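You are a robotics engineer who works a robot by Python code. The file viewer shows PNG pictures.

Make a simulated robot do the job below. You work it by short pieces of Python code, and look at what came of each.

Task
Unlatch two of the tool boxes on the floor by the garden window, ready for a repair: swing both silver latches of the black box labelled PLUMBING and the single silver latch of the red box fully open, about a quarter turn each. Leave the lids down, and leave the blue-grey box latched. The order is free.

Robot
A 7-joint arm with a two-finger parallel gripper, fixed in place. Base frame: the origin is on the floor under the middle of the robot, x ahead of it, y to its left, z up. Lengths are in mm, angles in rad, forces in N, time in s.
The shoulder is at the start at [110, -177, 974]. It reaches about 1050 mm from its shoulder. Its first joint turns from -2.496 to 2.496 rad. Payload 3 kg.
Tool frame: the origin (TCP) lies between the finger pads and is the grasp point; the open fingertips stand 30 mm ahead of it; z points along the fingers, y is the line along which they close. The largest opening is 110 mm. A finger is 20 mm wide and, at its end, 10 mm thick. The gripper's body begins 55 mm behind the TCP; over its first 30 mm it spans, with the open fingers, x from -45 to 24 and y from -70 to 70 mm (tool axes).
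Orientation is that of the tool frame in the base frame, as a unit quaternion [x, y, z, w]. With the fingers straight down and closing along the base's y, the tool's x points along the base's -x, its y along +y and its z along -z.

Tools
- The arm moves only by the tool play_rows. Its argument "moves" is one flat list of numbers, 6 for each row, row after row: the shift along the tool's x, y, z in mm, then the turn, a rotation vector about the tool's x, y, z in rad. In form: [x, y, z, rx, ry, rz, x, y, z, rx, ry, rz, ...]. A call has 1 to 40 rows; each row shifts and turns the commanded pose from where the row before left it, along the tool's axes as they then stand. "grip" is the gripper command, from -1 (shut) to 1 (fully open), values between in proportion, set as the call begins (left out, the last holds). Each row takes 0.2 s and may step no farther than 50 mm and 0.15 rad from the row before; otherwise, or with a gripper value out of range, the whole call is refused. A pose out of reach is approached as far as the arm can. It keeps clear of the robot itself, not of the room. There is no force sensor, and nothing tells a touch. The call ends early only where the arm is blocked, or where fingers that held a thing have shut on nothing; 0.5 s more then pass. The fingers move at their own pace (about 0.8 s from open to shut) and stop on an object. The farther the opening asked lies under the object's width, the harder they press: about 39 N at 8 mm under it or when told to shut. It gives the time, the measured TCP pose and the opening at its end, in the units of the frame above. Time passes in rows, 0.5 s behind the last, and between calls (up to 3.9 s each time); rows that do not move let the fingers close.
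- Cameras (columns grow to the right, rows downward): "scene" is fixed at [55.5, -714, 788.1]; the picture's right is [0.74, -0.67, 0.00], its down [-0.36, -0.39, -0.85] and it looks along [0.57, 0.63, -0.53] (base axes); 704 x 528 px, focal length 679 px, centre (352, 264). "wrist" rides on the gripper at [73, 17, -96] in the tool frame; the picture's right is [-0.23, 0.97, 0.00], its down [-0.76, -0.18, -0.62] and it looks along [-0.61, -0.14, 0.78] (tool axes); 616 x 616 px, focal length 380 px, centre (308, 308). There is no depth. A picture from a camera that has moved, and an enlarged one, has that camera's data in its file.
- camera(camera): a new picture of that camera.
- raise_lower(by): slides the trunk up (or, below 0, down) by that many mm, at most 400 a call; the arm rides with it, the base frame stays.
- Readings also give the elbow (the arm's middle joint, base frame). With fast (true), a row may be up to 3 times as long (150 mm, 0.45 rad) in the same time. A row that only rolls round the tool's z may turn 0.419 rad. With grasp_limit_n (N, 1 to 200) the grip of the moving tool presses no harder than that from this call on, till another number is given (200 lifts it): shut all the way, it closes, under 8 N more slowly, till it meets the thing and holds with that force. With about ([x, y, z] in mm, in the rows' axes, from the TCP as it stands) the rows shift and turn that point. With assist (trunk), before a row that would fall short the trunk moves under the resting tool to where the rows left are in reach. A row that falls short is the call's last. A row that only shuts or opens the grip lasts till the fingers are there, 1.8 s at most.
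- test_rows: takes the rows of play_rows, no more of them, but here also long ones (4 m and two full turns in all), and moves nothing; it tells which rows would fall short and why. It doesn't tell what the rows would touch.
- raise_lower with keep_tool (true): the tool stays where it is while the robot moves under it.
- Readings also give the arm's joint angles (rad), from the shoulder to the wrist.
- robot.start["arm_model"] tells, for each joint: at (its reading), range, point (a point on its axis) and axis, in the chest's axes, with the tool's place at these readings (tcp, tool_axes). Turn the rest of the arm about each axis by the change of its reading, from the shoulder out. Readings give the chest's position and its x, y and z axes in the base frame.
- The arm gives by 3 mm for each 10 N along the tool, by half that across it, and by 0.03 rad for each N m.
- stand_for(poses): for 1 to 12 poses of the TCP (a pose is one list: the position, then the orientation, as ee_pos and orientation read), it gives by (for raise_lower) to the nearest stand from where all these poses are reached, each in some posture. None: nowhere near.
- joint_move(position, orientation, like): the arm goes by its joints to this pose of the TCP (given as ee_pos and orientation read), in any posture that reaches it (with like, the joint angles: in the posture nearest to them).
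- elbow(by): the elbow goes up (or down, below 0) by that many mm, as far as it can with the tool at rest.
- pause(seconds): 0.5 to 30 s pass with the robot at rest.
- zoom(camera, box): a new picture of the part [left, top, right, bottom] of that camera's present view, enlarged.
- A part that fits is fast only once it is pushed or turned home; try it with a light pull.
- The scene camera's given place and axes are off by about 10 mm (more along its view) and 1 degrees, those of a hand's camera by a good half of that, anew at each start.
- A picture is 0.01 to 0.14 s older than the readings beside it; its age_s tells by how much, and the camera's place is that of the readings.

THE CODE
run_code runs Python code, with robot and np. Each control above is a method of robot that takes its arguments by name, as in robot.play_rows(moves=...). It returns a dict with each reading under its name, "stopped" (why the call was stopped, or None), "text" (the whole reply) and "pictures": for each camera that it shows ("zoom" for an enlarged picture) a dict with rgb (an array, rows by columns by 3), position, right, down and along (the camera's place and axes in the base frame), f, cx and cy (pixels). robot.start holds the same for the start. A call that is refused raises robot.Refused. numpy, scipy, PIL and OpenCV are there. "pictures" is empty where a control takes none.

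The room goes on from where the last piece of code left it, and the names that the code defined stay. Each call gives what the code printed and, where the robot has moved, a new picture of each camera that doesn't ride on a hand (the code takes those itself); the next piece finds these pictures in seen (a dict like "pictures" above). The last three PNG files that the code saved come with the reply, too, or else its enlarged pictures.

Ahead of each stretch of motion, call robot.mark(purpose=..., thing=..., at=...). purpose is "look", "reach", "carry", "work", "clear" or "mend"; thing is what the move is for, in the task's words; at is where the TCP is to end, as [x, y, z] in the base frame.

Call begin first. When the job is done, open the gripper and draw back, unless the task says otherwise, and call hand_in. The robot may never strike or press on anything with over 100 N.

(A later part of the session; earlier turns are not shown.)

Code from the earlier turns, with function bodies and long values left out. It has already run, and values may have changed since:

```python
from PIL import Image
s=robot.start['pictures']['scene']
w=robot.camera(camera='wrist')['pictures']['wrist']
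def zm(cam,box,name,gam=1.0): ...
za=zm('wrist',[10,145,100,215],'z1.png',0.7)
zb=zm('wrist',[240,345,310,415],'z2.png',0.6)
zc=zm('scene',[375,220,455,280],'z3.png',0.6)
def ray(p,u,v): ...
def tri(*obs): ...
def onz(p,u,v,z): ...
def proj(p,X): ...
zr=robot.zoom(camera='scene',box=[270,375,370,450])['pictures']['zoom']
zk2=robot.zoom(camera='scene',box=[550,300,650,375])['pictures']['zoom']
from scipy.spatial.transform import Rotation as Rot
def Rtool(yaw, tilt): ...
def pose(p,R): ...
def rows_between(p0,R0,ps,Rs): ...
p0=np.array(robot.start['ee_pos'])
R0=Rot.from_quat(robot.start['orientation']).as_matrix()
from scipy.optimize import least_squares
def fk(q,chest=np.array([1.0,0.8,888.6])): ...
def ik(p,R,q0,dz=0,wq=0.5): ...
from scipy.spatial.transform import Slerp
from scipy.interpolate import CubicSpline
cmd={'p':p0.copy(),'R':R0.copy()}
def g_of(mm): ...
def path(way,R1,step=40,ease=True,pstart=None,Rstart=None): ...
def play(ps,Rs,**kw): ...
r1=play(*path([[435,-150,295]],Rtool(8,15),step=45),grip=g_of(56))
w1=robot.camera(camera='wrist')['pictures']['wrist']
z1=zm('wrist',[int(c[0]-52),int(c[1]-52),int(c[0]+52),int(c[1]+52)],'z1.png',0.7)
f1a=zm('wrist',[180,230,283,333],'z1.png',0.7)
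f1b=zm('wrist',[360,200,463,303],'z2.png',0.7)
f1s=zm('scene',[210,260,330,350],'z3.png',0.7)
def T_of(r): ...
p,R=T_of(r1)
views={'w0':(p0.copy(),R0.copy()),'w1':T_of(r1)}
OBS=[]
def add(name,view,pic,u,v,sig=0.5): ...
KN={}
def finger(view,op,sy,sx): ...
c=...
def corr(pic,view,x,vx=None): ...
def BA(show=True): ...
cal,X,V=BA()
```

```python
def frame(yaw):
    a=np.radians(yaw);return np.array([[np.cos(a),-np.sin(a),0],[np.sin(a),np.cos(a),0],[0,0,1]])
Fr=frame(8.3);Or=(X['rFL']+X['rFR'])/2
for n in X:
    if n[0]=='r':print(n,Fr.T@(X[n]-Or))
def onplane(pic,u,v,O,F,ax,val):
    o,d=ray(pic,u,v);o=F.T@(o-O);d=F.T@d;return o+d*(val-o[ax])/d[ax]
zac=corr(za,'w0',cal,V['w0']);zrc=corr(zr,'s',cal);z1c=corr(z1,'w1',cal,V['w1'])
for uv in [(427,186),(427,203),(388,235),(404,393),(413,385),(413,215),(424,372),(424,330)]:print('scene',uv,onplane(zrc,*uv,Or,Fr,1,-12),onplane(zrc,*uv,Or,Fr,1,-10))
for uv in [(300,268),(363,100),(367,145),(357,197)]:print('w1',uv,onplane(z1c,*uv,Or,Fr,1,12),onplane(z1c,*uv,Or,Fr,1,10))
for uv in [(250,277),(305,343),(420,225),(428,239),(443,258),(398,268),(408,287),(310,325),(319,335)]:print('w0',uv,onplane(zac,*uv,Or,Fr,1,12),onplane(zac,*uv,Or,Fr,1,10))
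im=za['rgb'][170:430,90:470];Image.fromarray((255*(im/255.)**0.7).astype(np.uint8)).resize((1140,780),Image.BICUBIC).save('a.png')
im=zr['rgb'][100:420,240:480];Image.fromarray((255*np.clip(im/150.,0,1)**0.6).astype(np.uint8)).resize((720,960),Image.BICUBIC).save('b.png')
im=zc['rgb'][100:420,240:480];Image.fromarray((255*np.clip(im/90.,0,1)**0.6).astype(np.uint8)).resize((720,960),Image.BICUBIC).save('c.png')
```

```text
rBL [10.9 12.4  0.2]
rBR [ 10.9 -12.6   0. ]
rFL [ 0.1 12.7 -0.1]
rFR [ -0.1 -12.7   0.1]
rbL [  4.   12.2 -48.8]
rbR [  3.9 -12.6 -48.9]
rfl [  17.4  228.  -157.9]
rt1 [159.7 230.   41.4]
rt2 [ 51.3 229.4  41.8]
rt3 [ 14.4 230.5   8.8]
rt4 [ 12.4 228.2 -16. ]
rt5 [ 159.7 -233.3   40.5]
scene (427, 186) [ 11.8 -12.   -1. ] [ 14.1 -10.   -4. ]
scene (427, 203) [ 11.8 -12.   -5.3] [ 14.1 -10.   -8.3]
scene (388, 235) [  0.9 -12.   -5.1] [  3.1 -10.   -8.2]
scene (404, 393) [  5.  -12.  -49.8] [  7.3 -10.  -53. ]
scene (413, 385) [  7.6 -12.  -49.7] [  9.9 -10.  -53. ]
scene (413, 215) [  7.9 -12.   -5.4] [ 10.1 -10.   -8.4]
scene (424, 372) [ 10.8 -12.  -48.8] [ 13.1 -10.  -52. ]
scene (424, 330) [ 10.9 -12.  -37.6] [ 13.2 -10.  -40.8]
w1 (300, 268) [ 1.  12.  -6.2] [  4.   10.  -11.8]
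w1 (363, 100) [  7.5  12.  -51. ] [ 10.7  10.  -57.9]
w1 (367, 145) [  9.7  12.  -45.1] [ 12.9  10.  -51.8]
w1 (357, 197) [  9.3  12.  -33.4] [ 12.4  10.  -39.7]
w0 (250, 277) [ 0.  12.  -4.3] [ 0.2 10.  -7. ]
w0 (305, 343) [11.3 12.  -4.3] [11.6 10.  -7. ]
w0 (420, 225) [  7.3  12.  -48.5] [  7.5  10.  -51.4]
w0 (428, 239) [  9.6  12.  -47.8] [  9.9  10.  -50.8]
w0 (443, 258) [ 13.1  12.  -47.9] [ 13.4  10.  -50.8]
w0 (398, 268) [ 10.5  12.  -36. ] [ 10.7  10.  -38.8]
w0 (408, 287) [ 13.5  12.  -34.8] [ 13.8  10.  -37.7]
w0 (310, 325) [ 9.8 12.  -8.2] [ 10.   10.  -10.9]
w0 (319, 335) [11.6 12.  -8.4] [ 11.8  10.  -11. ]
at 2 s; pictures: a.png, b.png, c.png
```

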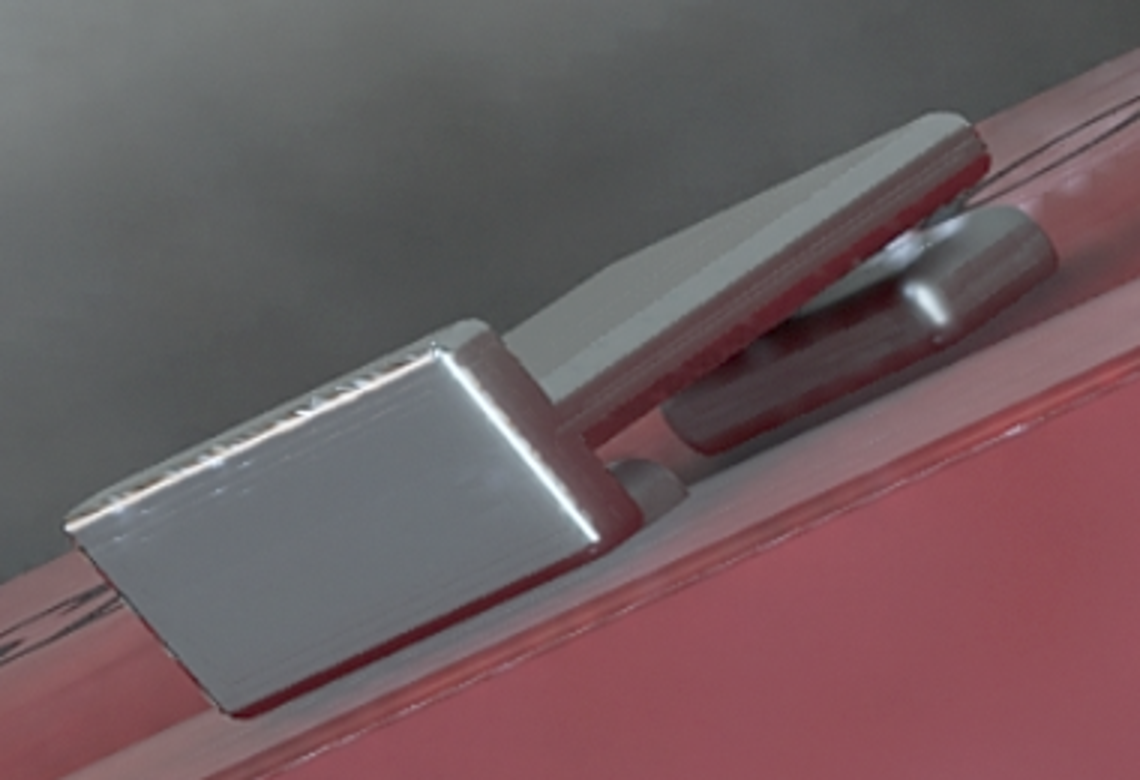

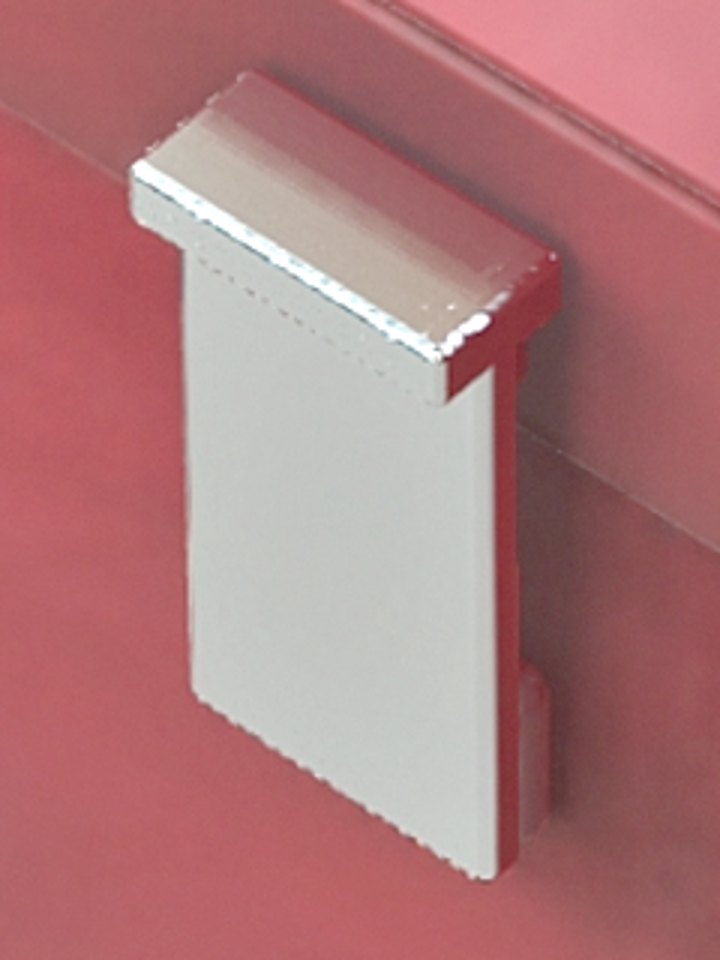

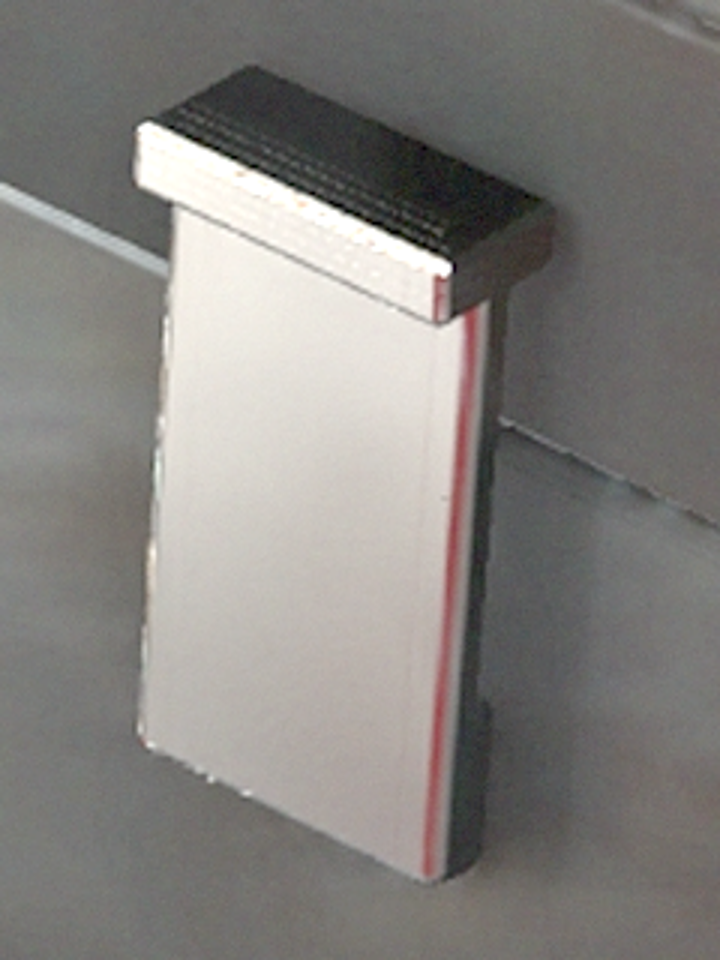

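```python
def latch_pose(O,yaw,ang,tilt,inward=0.,pin=(3.5,-2.5),hinge=(6,-47),tl=(-5.,23.)):
    # pin: pinched point in the latch frame; tl: where that point sits on the pad (tool x,z)
    F=frame(yaw);a=np.radians(ang);h=np.array([hinge[0],0,hinge[1]])
    r=np.array([pin[0],0,pin[1]-inward])-h
    pt=O+F@(h+Rot.from_euler('y',-a).as_matrix()@r)
    R=Rtool(yaw,tilt)
    return pt-R@np.array([tl[0],0,tl[1]]),R
pg,Rg=latch_pose(Or,8.3,0,10);print(pg,'corner',Fr.T@(pg+Rg@[-10,0,30]-Or))
arc=[latch_pose(Or,8.3,a,10+15*a/90,3*a/90) for a in np.linspace(0,90,13)]
print(arc[-1][0])
print(robot.test_rows(moves=rows_between(cmd['p'],cmd['R'],[a[0] for a in arc],[a[1] for a in arc]))['text'])
robot.mark(purpose='reach',thing='silver latch of the red box',at=[float(v) for v in pg])
pre=pg-Rg[:,2]*28
r2=play(*path([pre+[-4,14,36],pre],Rg,step=35),grip=g_of(46))
w2=robot.camera(camera='wrist')['pictures']['wrist'];views['w2']=T_of(r2)
Image.fromarray((255*(w2['rgb']/255.)**0.7).astype(np.uint8)).resize((1232,1232),Image.LANCZOS).save('w1.png')
c=proj(corr(w2,'w2',cal),Or+[4,0,-18]);print(c)
z2=zm('wrist',[int(c[0]-77),int(c[1]-77),int(c[0]+77),int(c[1]+77)],'z1.png',0.7)
for n in ['rFL','rFR','rBR','rBL','rbL','rbR']:print(n,proj(corr(z2,'w2',cal),X[n]))
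```

```text
[ 453.5 -220.2  177.2] corner [ 9.6  0.  -8.5]
[ 409.7 -226.6  127.2]
every row is in reach
clock: 4.7
ee_pos: [449.5, -219.8, 204.1]
orientation: [-0.073, 0.993, 0.007, 0.09]
opening: 45.4
joint angles: [0.489, -0.072, -0.346, 0.469, -0.541, -0.49, -0.834]
elbow: [236.7, -96.9, 477.8]
joints allow a turn about the tool's z of: [4.189, -3.491]
trunk travel left (down, up): [-281.0, 609.0]
chest position: [0.8, -1.5, 890.8]
chest axes: [[1.0, 0.0, -0.0008], [0.0, 1.0, 0.0012], [0.0008, -0.0012, 1.0]]
err [ 0.8  1.1 -0.7] [ 0.1 -0.4  0.1]
[308.3 226.5]
rFL [434.6 358.3]
rFR [197.1 409. ]
rBR [226.2 482.5]
rBL [448.5 437.2]
rbL [395.3 140.6]
rbR [206.7 183.7]
at 5 s; pictures: scene, w1.png, z1.png
```

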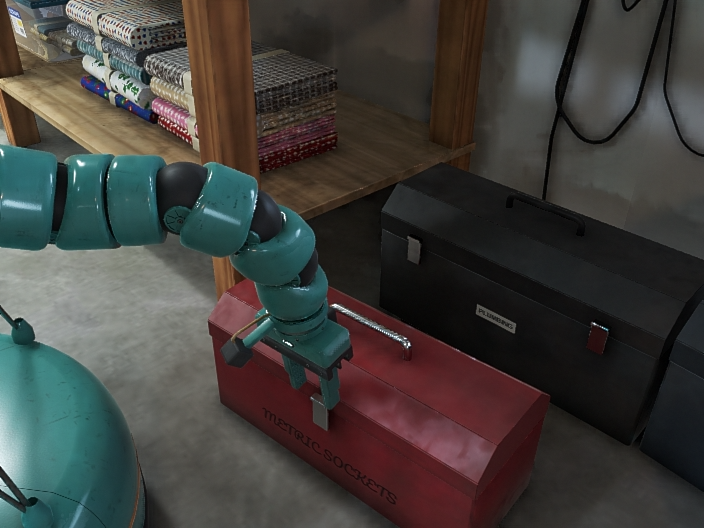

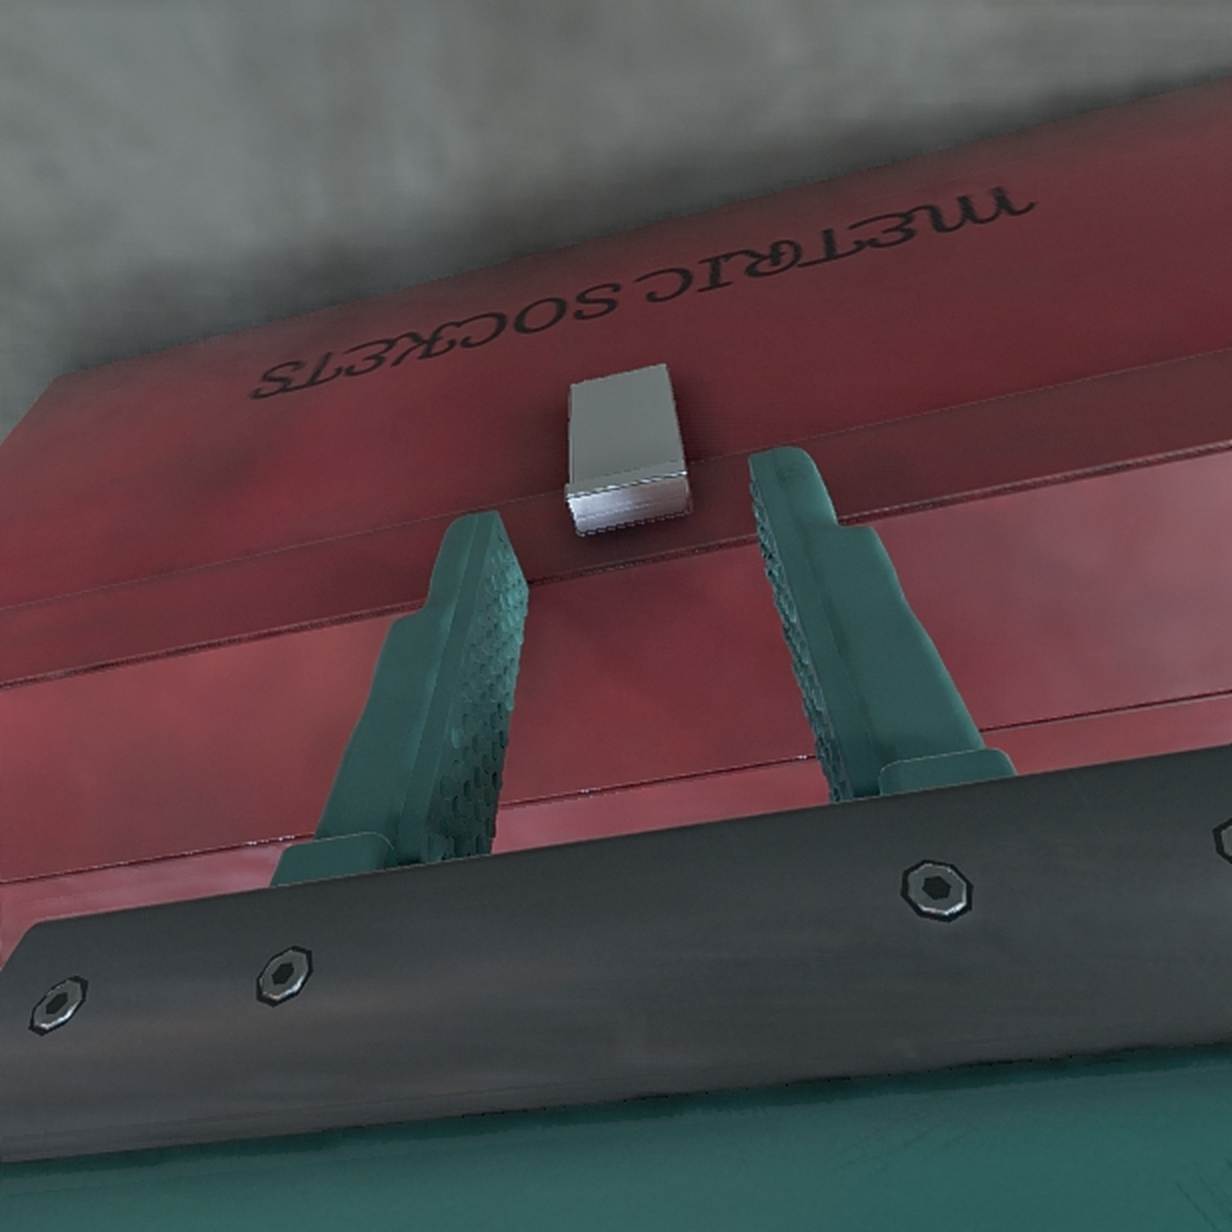

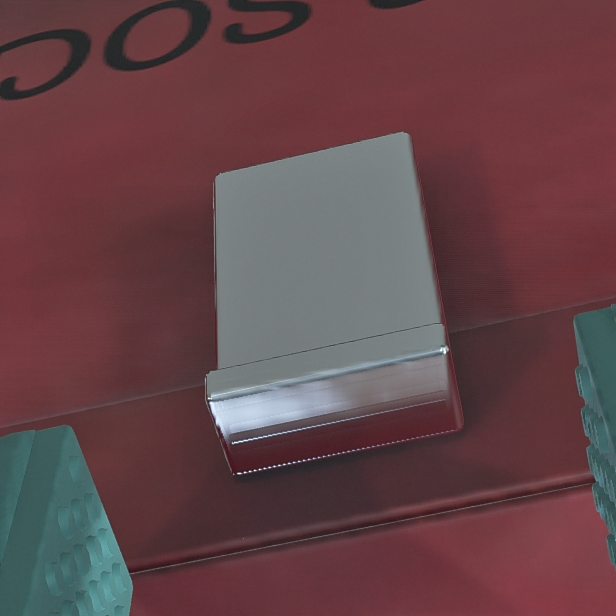

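```python
for n,uv in zip(['rFL','rFR','rBR','rBL','rbL','rbR'],[(446,350),(207,401),(235,476),(461,429),(407,131),(217,175)]):add(n,'w2',z2,*uv)
add(finger('w2',45.4,-1,1),'w2',z2,71,424,.7);add(finger('w2',45.4,-1,-1),'w2',z2,133,582,.7);add(finger('w2',45.4,1,1),'w2',z2,573,314,.7)
cal,X,V=BA(False)
Or=(X['rFL']+X['rFR'])/2;print(Or,V['w2'][:3],Fr.T@(X['rbL']-Or))
Oc=Or-V['w2'][:3]-np.array([0.5,0.8,-0.5])
pg,Rg=latch_pose(Oc,8.3,0,10);print(pg)
robot.mark(purpose='reach',thing='silver latch of the red box',at=[float(v) for v in pg])
r3=play(*path([pg],Rg,step=13))
r3=play([pg],[Rg],grip=-1,grasp_limit_n=15)
w3=robot.camera(camera='wrist')['pictures']['wrist']
z3=zm('wrist',[230,170,400,340],'z1.png',0.7)
z3s=zm('scene',[260,365,380,455],'z2.png',0.7)
```

```text
scene [-0.  -3.5  0.4] [-1.4  0.4  0.2] wrist [ 2.  -3.   1.4] [-0.5 -0.   0.3] rms 0.7282868486735811
big f_w1_-1_1 w1 [ 3.4 -0.1]
big f_w1_-1_-1 w1 [3.8 0.1]
big f_w1_1_1 w1 [ 3.6 -0.2]
big f_w2_-1_1 w2 [-2.7 -0.1]
big f_w2_-1_-1 w2 [-1.6  2.9]
big f_w2_1_1 w2 [-3.4  0.2]
[ 457.8 -219.2  158.4] [ 0.2 -0.3 -0. ] [  3.7  12.5 -48.6]
[ 451.7 -220.5  178.2]
clock: 5.7
ee_pos: [453.1, -221.0, 178.6]
orientation: [-0.073, 0.993, 0.006, 0.09]
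opening: 45.4
joint angles: [0.548, -0.065, -0.325, 0.435, -0.506, -0.461, -0.812]
elbow: [240.1, -102.3, 463.7]
joints allow a turn about the tool's z of: [4.189, -3.665]
trunk travel left (down, up): [-281.0, 609.0]
chest position: [0.8, -1.5, 890.7]
chest axes: [[1.0, 0.0, -0.0008], [0.0, 1.0, 0.0012], [0.0008, -0.0012, 1.0]]
err [ 1.4 -0.5  0.4] [-0.  -0.4  0.1]
clock: 7.5
ee_pos: [454.4, -220.4, 180.1]
orientation: [-0.071, 0.994, 0.007, 0.088]
opening: 25.9
joint angles: [0.548, -0.065, -0.325, 0.435, -0.51, -0.463, -0.806]
elbow: [242.3, -99.1, 464.3]
joints allow a turn about the tool's z of: [4.189, -3.665]
trunk travel left (down, up): [-281.0, 609.0]
chest position: [0.8, -1.5, 890.8]
chest axes: [[1.0, -0.0001, -0.0007], [0.0001, 1.0, 0.0012], [0.0007, -0.0012, 1.0]]
err [2.7 0.1 1.9] [ 0.1 -0.1 -0.1]
at 8 s; pictures: scene, z1.png, z2.png
```

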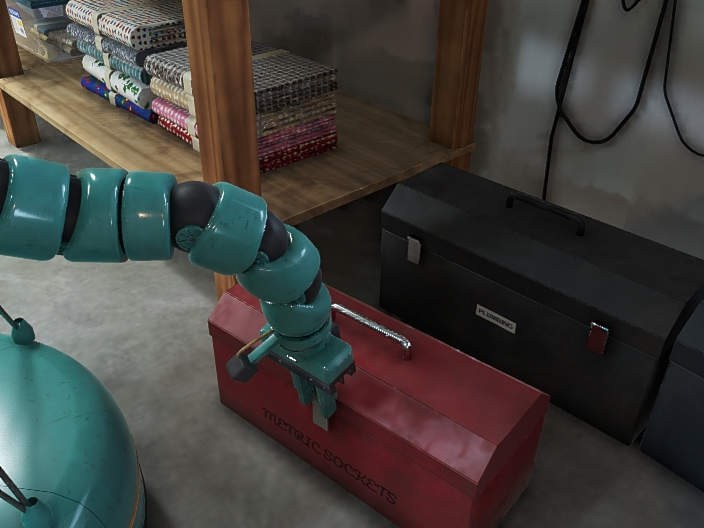

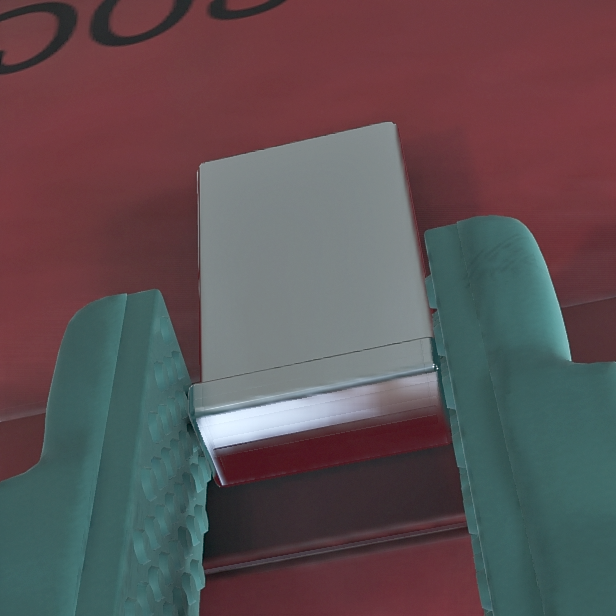

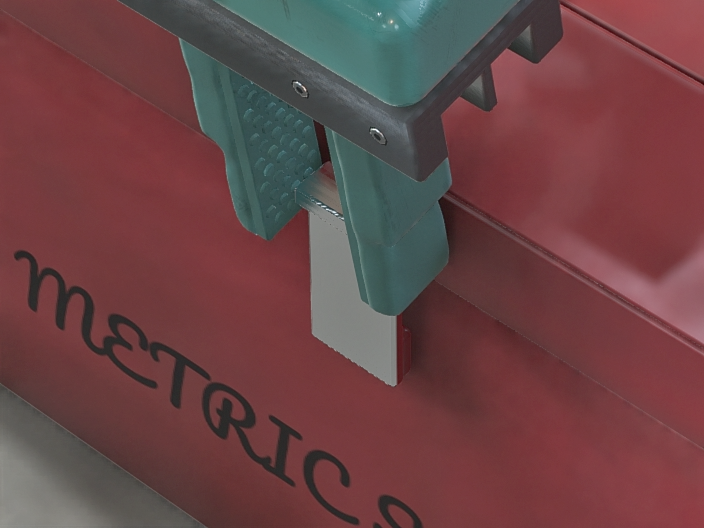

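```python
def arc_poses(O,yaw,angs,t0,t1,**kw):
    a=[latch_pose(O,yaw,x,t0+(t1-t0)*x/90,3*min(x/60,1),**kw) for x in angs]
    return [x[0] for x in a],[x[1] for x in a]
robot.mark(purpose='work',thing='silver latch of the red box',at=[float(v) for v in arc_poses(Oc,8.3,[90],10,25)[0][0]])
r4=play(*arc_poses(Oc,8.3,[4,10,17,24,32,40],10,25))
z4=zm('wrist',[210,160,420,370],'z1.png',0.7)
z4s=zm('scene',[250,370,370,460],'z2.png',0.7)
```

```text
clock: 9.1
ee_pos: [421.6, -225.6, 164.8]
orientation: [-0.07, 0.986, 0.01, 0.148]
opening: 25.9
joint angles: [0.618, -0.112, -0.286, 0.454, -0.298, -0.421, -0.946]
elbow: [194.9, -98.4, 453.1]
joints allow a turn about the tool's z of: [4.712, -4.189]
trunk travel left (down, up): [-281.0, 609.0]
chest position: [0.4, -1.4, 890.7]
chest axes: [[1.0, 0.0, -0.0004], [0.0, 1.0, 0.0011], [0.0004, -0.0011, 1.0]]
err [-1.2 -0.9  1.4] [ 0.  -0.4 -0.2]
at 9 s; pictures: scene, z1.png, z2.png
```

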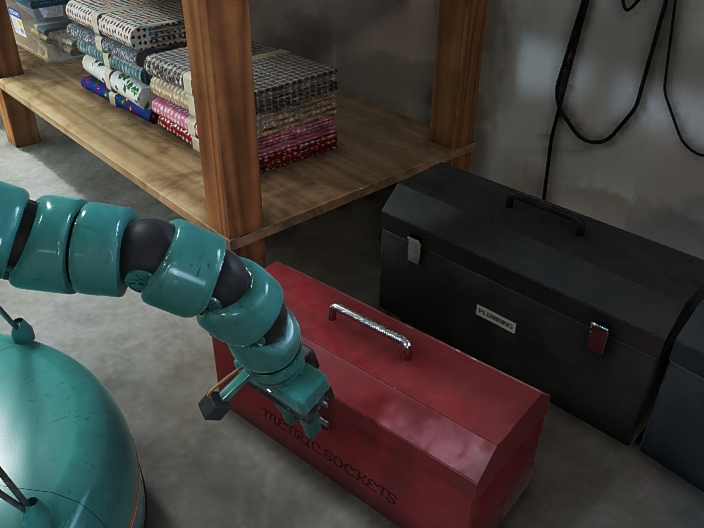

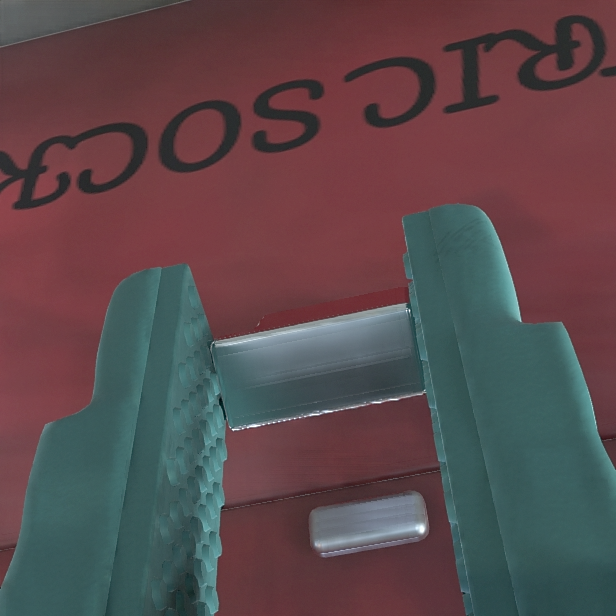

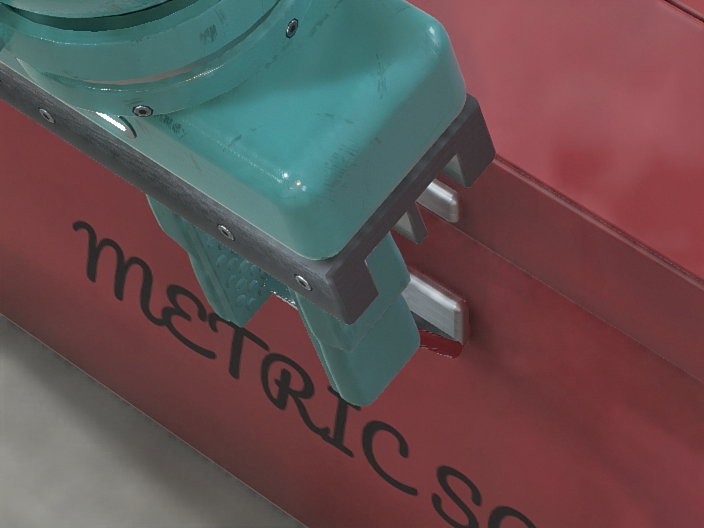

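```python
views_extra={}
def cw(pic,r):
    views['tmp']=T_of(r);q=corr(pic,'tmp',cal);del views['tmp'];return q
LP={'FL':(0,12.7,0),'FR':(0,-12.7,0),'BR':(10.9,-12.6,0),'BL':(10.9,12.6,0)}
def fit_lip(pic,obs,O,F,a0):
    def f(x):
        Rr=Rot.from_euler('y',-x[3],degrees=True).as_matrix()
        return np.concatenate([proj(pic,O+F@(x[:3]+Rr@np.array(LP[k])))-uv for k,uv in obs.items()])
    r=least_squares(f,[-30,0,-15,a0]);return r.x,r.fun
print(fit_lip(cw(z3,r3),{'FL':(437,367),'FR':(193,417),'BR':(221,486),'BL':(452,441)},Or,Fr,0))
x,e=fit_lip(cw(z4,r4),{'FL':(410,306),'FR':(214,346),'BR':(231,429),'BL':(425,393)},Or,Fr,40);print(x,e)
for uv in [(455,359),(463,346),(420,346),(418,330)]:print(onplane(corr(z4s,'s',cal),*uv,Or,Fr,1,-12.5))
for uv in [(397,385),(404,378)]:print(onplane(corr(z3s,'s',cal),*uv,Or,Fr,1,-12.5))
p,R=T_of(r4);print('lip front in tool',R.T@(Or+Fr@x[:3]-p))
for uv,y in [((410,306),12.7),((214,346),-12.7),((231,429),-12.7)]:print(onplane(cw(z4,r4),*uv,Or,Fr,1,y))
```

```text
(array([ 0.9, -0.8, -0.8,  0.6]), array([ 0.3, -0.1, -0.3,  0. ,  0.4,  0.2, -0.4, -0.1]))
[-28.6  -0.7 -16.5  54.2] [-0.5 -0.1 -0.   0.6  0.1  0.9  0.4 -1.3]
[  4.4 -12.5 -49.6]
[  7.2 -12.5 -47.7]
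[ -7.3 -12.5 -35.9]
[ -7.8 -12.5 -30.4]
[  4.6 -12.5 -48.7]
[  7.1 -12.5 -48.4]
lip front in tool [-1.   0.4 24.3]
[-67.4  12.7  16.6]
[-31.5 -12.7 -14.1]
[-25.  -12.7  -5.8]
at 9 s; pictures: none, as the robot has not moved
```

```python
H=(6,-48.3)
r5=play(*arc_poses(Oc,8.3,[47,55,64,73,81,87,91,94],10,25,hinge=H))
z5=zm('wrist',[210,160,420,370],'z1.png',0.7)
z5s=zm('scene',[250,385,370,475],'z2.png',0.7)
```

```text
clock: 11.1
ee_pos: [409.1, -226.3, 129.9]
orientation: [-0.069, 0.971, 0.016, 0.228]
opening: 25.9
joint angles: [0.759, -0.129, -0.192, 0.417, 0.058, -0.344, -1.117]
elbow: [157.4, -106.0, 428.7]
joints allow a turn about the tool's z of: [5.76, -5.585]
trunk travel left (down, up): [-281.0, 609.0]
chest position: [-0.7, 0.5, 889.5]
chest axes: [[1.0, 0.0002, 0.0002], [-0.0002, 1.0, 0.0008], [-0.0002, -0.0008, 1.0]]
err [2.5 0.8 6.2] [ 0.1 -0.8 -0.2]
at 11 s; pictures: scene, z1.png, z2.png
```

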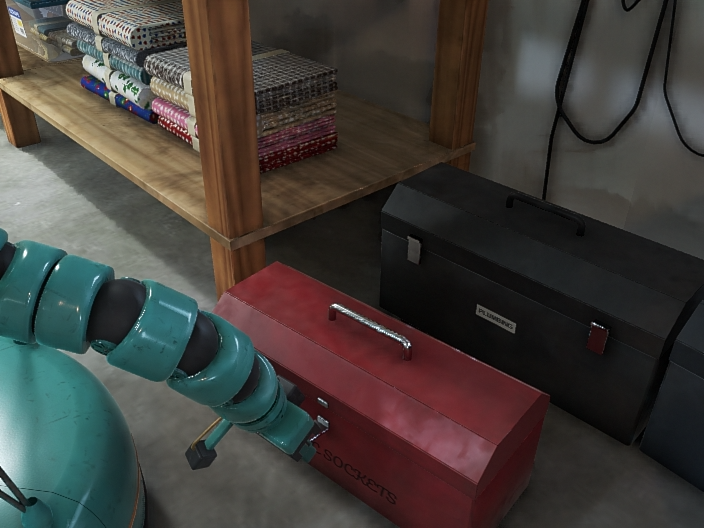

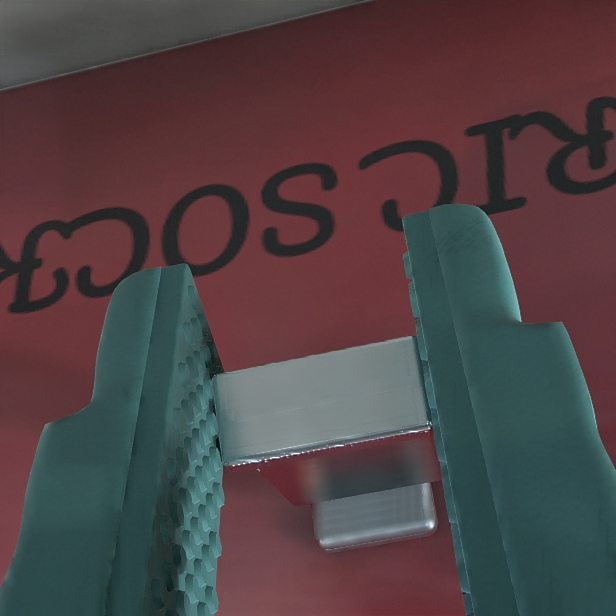

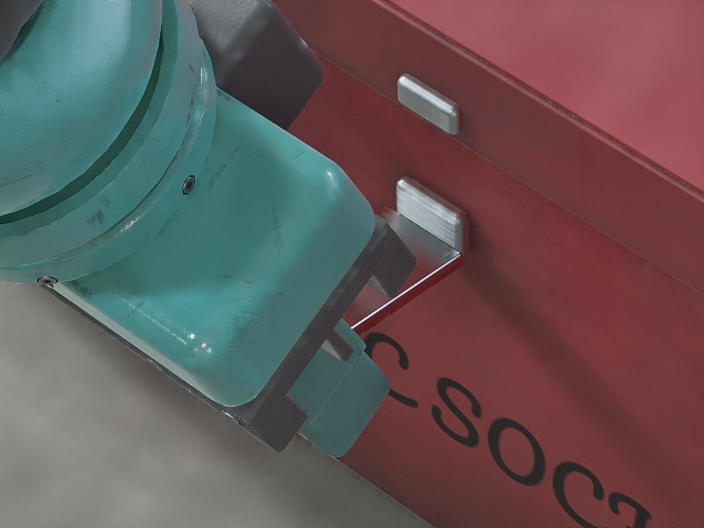

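```python
c=corr(z5s,'s',cal)
a=onplane(c,460,254,Or,Fr,1,-12.3);b=onplane(c,353,328,Or,Fr,1,-12.3);print(a,b,np.degrees(np.arctan2(a[0]-b[0],b[2]-a[2])))
print(fit_lip(cw(z5,r5),{'FL':(415,337),'FR':(216,376),'BR':(225,463),'BL':(429,426)},Or,Fr,90))
print(X['kFL'],X['kFR'],X['klid'])
zk2c=corr(zk2,'s',cal);sc_=corr(s,'s',cal)
zt=(X['kFL'][2]+X['kFR'][2])/2
a=onz(zk2c,292,158,zt);b=onz(zk2c,409,211,zt);print(a,b)
OkL=(X['kFL']+X['kFR'])/2;OkR=(a+b)/2;d=OkL-OkR;yk=np.degrees(np.arctan2(-d[0],d[1]));print(OkL,OkR,yk)
Fk=frame(yk)
for uv in [(762,420),(796,366),(882,325)]:print(onplane(sc_,uv[0]/2,uv[1]/2,OkL,Fk,1,85))
print('red rear',X['rt1'],X['rt5'],onz(sc_,550,397,167))
```

```text
[  6.4 -12.3 -45.9] [-29.3 -12.3 -39.9] 80.54384146569583
(array([-40.1,  -1.4, -46.5,  76.5]), array([-0.4,  0.5, -2.4,  2. ,  1.8, -0.4,  1. , -2. ]))
[803.8 -45.5 194.5] [805.6 -70.6 194.3] [809.6  26.9 212.8]
[ 827.1 -385.5  194.4] [ 829.4 -410.4  194.4]
[804.7 -58.1 194.4] [ 828.3 -397.9  194.4] 3.9685501105325534
[11.8 85.  18.2]
[55.3 85.  56. ]
[180.4  85.   55.3]
red rear [582.4  31.1 199.8] [ 649.6 -426.5  197.4] [ 682.4 -419.3  167. ]
at 11 s; pictures: none, as the robot has not moved
```

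```python
robot.mark(purpose='clear',thing='silver latch of the red box',at=[400,-230,260])
r6=play([cmd['p']],[cmd['R']],grip=g_of(46))
z6=zm('wrist',[210,160,420,370],'z1.png',0.7)
z6s=zm('scene',[250,385,370,475],'z2.png',0.7)
```

```text
clock: 12.0
ee_pos: [407.8, -225.5, 123.7]
orientation: [-0.069, 0.972, 0.018, 0.222]
opening: 45.8
joint angles: [0.761, -0.126, -0.194, 0.412, 0.045, -0.342, -1.108]
elbow: [160.7, -109.2, 426.5]
joints allow a turn about the tool's z of: [5.76, -5.585]
trunk travel left (down, up): [-281.0, 609.0]
chest position: [1.4, -1.3, 890.9]
chest axes: [[1.0, 0.0, -0.0005], [0.0, 1.0, 0.0012], [0.0005, -0.0012, 1.0]]
err [1.2 1.6 0. ] [ 0.3 -0.  -0.1]
at 12 s; pictures: scene, z1.png, z2.png
```

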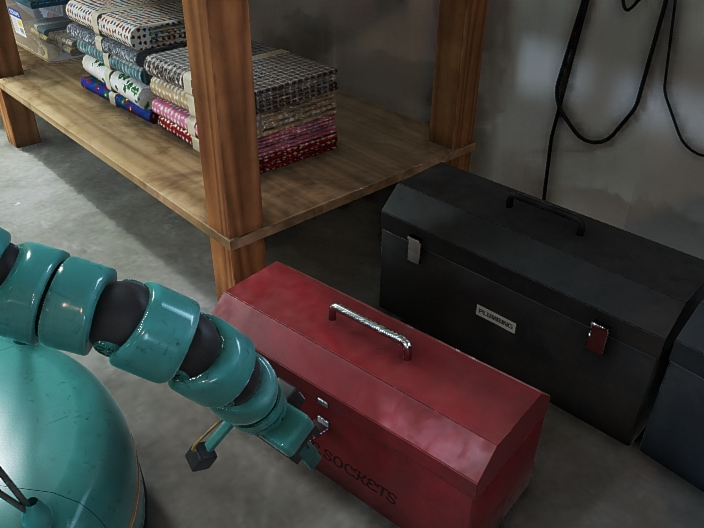

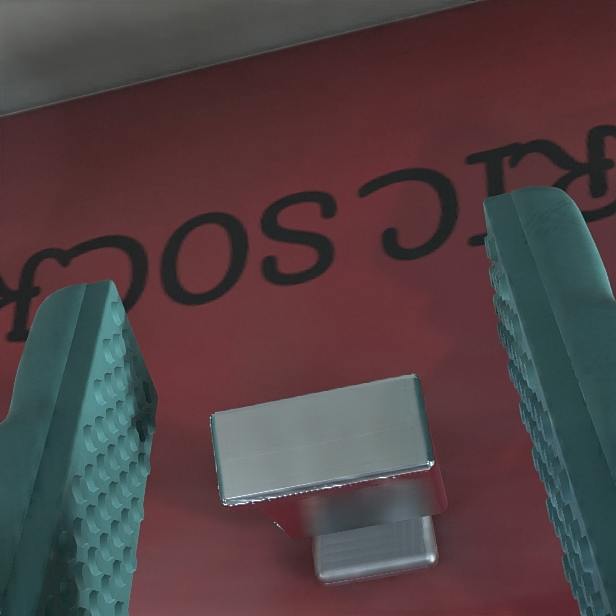

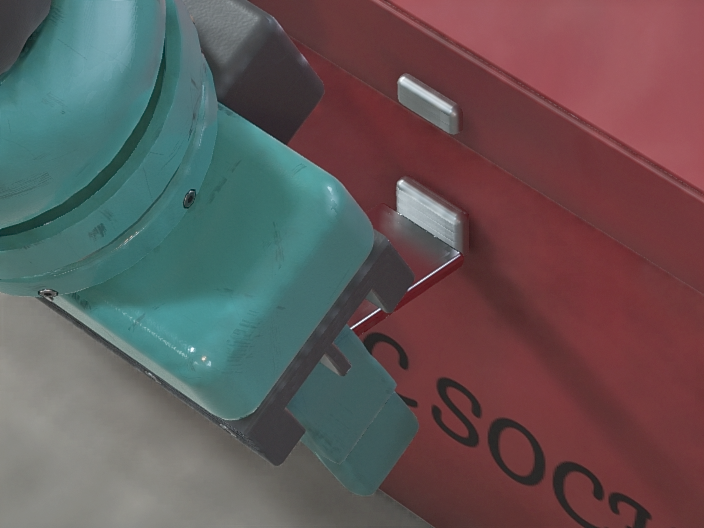

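```python
for r in (r1,r2,r4,r6):
    a,B,pts=fk(np.array(r['joint angles']),np.array(r['chest position']));print(a-r['ee_pos'],pts[3]-r['elbow'])
for nm,O in (('L',OkL),('R',OkR)):
    for t in (15,18,20,22,25):
        ps,Rs=arc_poses(O,4,[0,30,60,88],t,t,hinge=H,tl=(-5.5,23))
        ps=[ps[0]-Rs[0][:,2]*45]+ps;Rs=[Rs[0]]+Rs
        out=[]
        for p,R in zip(ps,Rs):
            tx=robot.test_rows(moves=rows_between(cmd['p'],cmd['R'],[[420,-226,320],p],[R,R]))['text']
            import re
            m=re.search(r'moved by (-?[\d.]+)',tx);out.append(m.group(1) if m else tx[-90:-70])
        print(nm,t,robot.stand_for(poses=[pose(p,R) for p,R in zip(ps,Rs)])['text'],out)
```

```text
[ 14.2  46.2 -25.3] [28.4 33.1 -6.8]
[25.3  5.1 -1.2] [ 47.4 -13.8  17. ]
[31.   9.4 -1.8] [ 57.2 -26.7  21.2]
[41.1  8.4 12.6] [ 67.9 -43.8  33. ]
L 15 by: -200.0 ['-50.0', '-150.0', '-100.0', '-100.0', '-150.0']
L 18 by: -200.0 ['-50.0', '-100.0', '-100.0', '-100.0', '-100.0']
L 20 by: -200.0 ['-50.0', '-100.0', '-100.0', '-100.0', '-100.0']
L 22 by: -200.0 ['', '-100.0', '-100.0', '-100.0', '-100.0']
L 25 by: -200.0 ['', '-100.0', '-100.0', '-100.0', '-100.0']
R 15 by: None ['-200.0', ' pose from here; wit', '-200.0', '-200.0', '-200.0']
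R 18 by: None ['-150.0', '-250.0', '-200.0', '-200.0', '-200.0']
R 20 by: None ['-150.0', '-200.0', '-200.0', '-150.0', '-200.0']
R 22 by: -200.0 ['-150.0', '-200.0', '-150.0', '-150.0', '-150.0']
R 25 by: -200.0 ['-100.0', '-200.0', '-150.0', '-150.0', '-150.0']
at 12 s; pictures: scene
```

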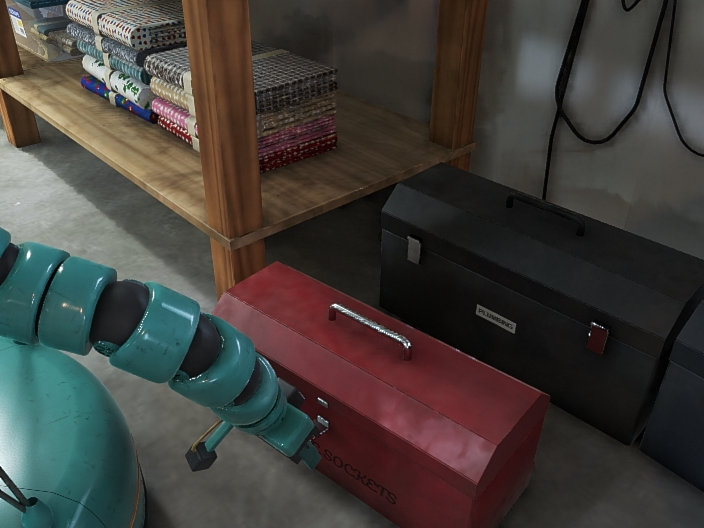

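```python
TL=(-5.3,23)
pgL,RgL=latch_pose(OkL,4,0,22,hinge=H,tl=TL);print(pgL)
preL=pgL-RgL[:,2]*60;print(preL)
ps,Rs=path([[394,-229,175],[425,-217,275],[545,-165,325],[680,-92,315],preL],RgL,step=44)
print(np.array(ps))
t=robot.test_rows(moves=rows_between(cmd['p'],cmd['R'],ps,Rs))['text'];print(t)
if 'every row' in t:
    robot.mark(purpose='reach',thing='left silver latch of the black box labelled PLUMBING',at=[float(v) for v in pgL])
    r7=play(ps,Rs)
    w7=robot.camera(camera='wrist')['pictures']['wrist']
    Image.fromarray((255*(w7['rgb']/255.)**0.7).astype(np.uint8)).resize((1232,1232),Image.LANCZOS).save('w1.png')
    c=proj(cw(w7,r7),OkL+[4,0,-18]);print(c)
    z7=zm('wrist',[int(c[0]-60),int(c[1]-60),int(c[0]+60),int(c[1]+60)],'z1.png',0.7)
    for n in ['kFL','kFR','kBR','kBL','kbL','kbR']:print(n,proj(cw(z7,r7),X[n]))
```

```text
[794.7 -58.8 211.3]
[772.3 -60.3 266.9]
[[ 402.3 -227.8  137.2]
 [ 397.  -228.7  156.6]
 [ 393.6 -229.   181.9]
 [ 396.  -227.6  212.6]
 [ 406.5 -223.7  245.6]
 [ 426.1 -216.6  276.2]
 [ 454.5 -205.6  299.2]
 [ 489.6 -191.   314.1]
 [ 528.2 -173.4  322.7]
 [ 566.5 -153.6  327.2]
 [ 602.6 -133.2  328.5]
 [ 636.4 -114.1  325.8]
 [ 667.7  -97.7  319. ]
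 [ 696.3  -85.2  308.5]
 [ 721.6  -75.9  296.2]
 [ 743.2  -69.   284.2]
 [ 760.3  -63.8  274.1]
 [ 772.3  -60.3  266.9]]
every row is in reach
clock: 16.8
ee_pos: [771.2, -59.5, 269.0]
orientation: [-0.035, 0.981, 0.006, 0.19]
opening: 45.8
joint angles: [0.206, 0.337, -0.237, 0.023, -0.398, -0.265, 0.316]
elbow: [499.3, -125.1, 594.3]
joints allow a turn about the tool's z of: [2.793, -3.316]
trunk travel left (down, up): [-281.0, 609.0]
chest position: [1.5, -0.8, 888.9]
chest axes: [[1.0, 0.0002, -0.0021], [-0.0002, 1.0, 0.0011], [0.0021, -0.0011, 1.0]]
err [-1.1  0.8  2.1] [-0.1  0.1  0.1]
[312.3 193.6]
kFL [451.3 384.3]
kFR [195.7 441.4]
kBR [220.8 513.8]
kBL [467.  459.3]
kbL [392.3  83.9]
kbR [176.7 139.6]
at 17 s; pictures: scene, w1.png, z1.png
```

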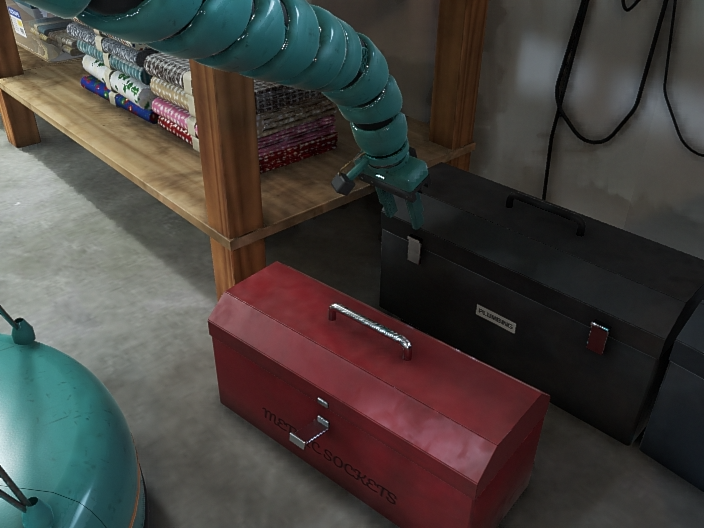

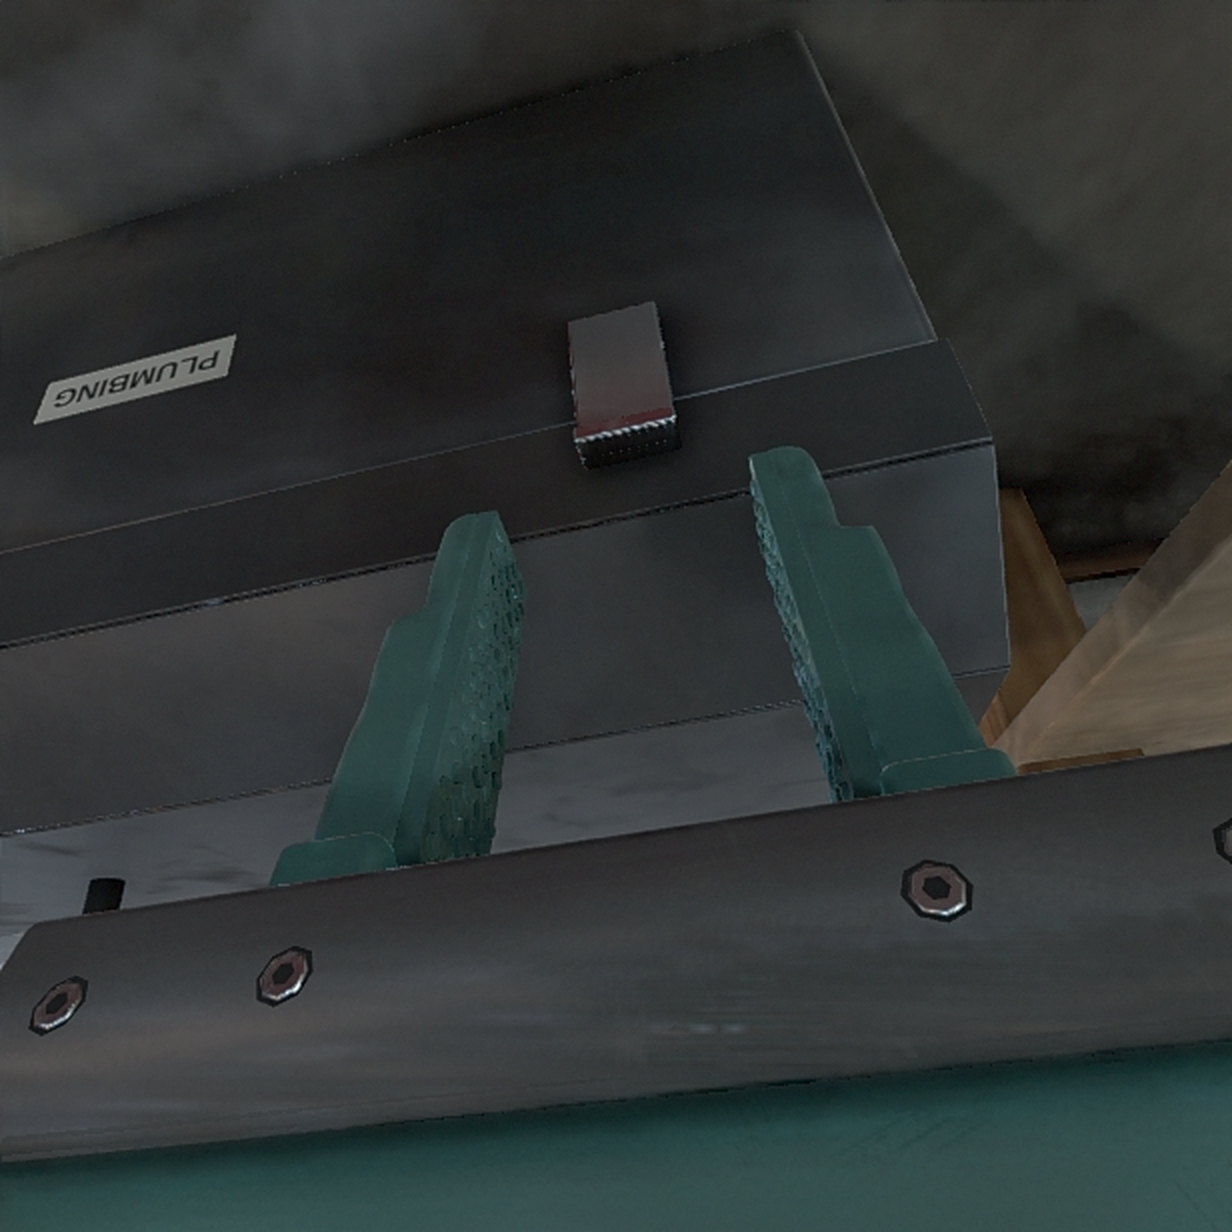

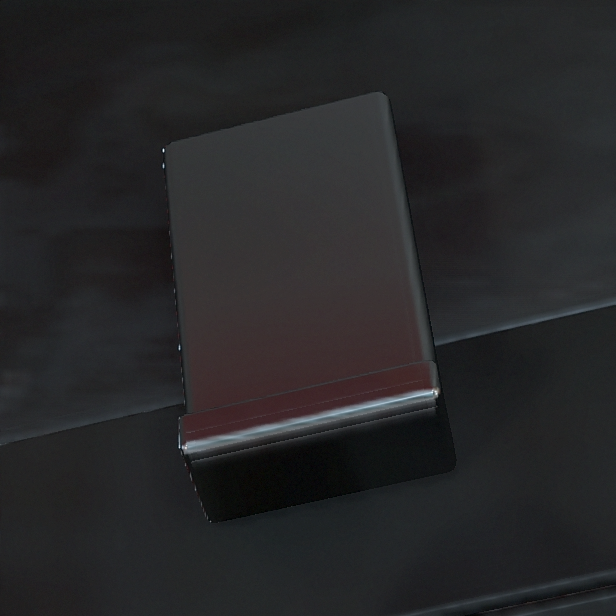

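```python
views['w7']=T_of(r7)
for n,uv in zip(['kFL','kFR','kBR','kBL','kbL','kbR'],[(437,393),(182,450),(211,522),(454,468),(385,91),(167,144)]):add(n,'w7',z7,*uv)
for n,uv in [('kfl',(800,29)),('klid',(993,440)),('lab1',(227,375)),('lab3',(236,334)),('lab2',(49,383))]:add(n,'w7',w7,uv[0]/2,uv[1]/2,1.2)
r8=robot.raise_lower(by=-220,keep_tool=True);print(r8['text'])
views['w8']=T_of(r8)
w8=robot.camera(camera='wrist')['pictures']['wrist']
c=proj(cw(w8,r8),OkL+[4,0,-18])
z8=zm('wrist',[int(c[0]-60),int(c[1]-60),int(c[0]+60),int(c[1]+60)],'z1.png',0.55)
z8s=zm('scene',[345,185,463,273],'z2.png',0.55)
z8r=zm('scene',[250,385,370,475],'z3.png',0.7)
```

```text
clock: 20.4
ee_pos: [771.8, -60.6, 269.6]
orientation: [-0.035, 0.981, 0.008, 0.192]
opening: 45.8
joint angles: [0.342, 0.265, -0.461, 0.276, -0.674, -0.548, -0.002]
elbow: [470.2, -83.9, 441.4]
trunk travel left (down, up): [-61.0, 829.0]
chest position: [1.3, -1.2, 670.5]
chest axes: [[1.0, 0.0, -0.002], [0.0, 1.0, 0.001], [0.002, -0.001, 1.0]]
at 20 s; pictures: scene, z1.png, z2.png, z3.png
```

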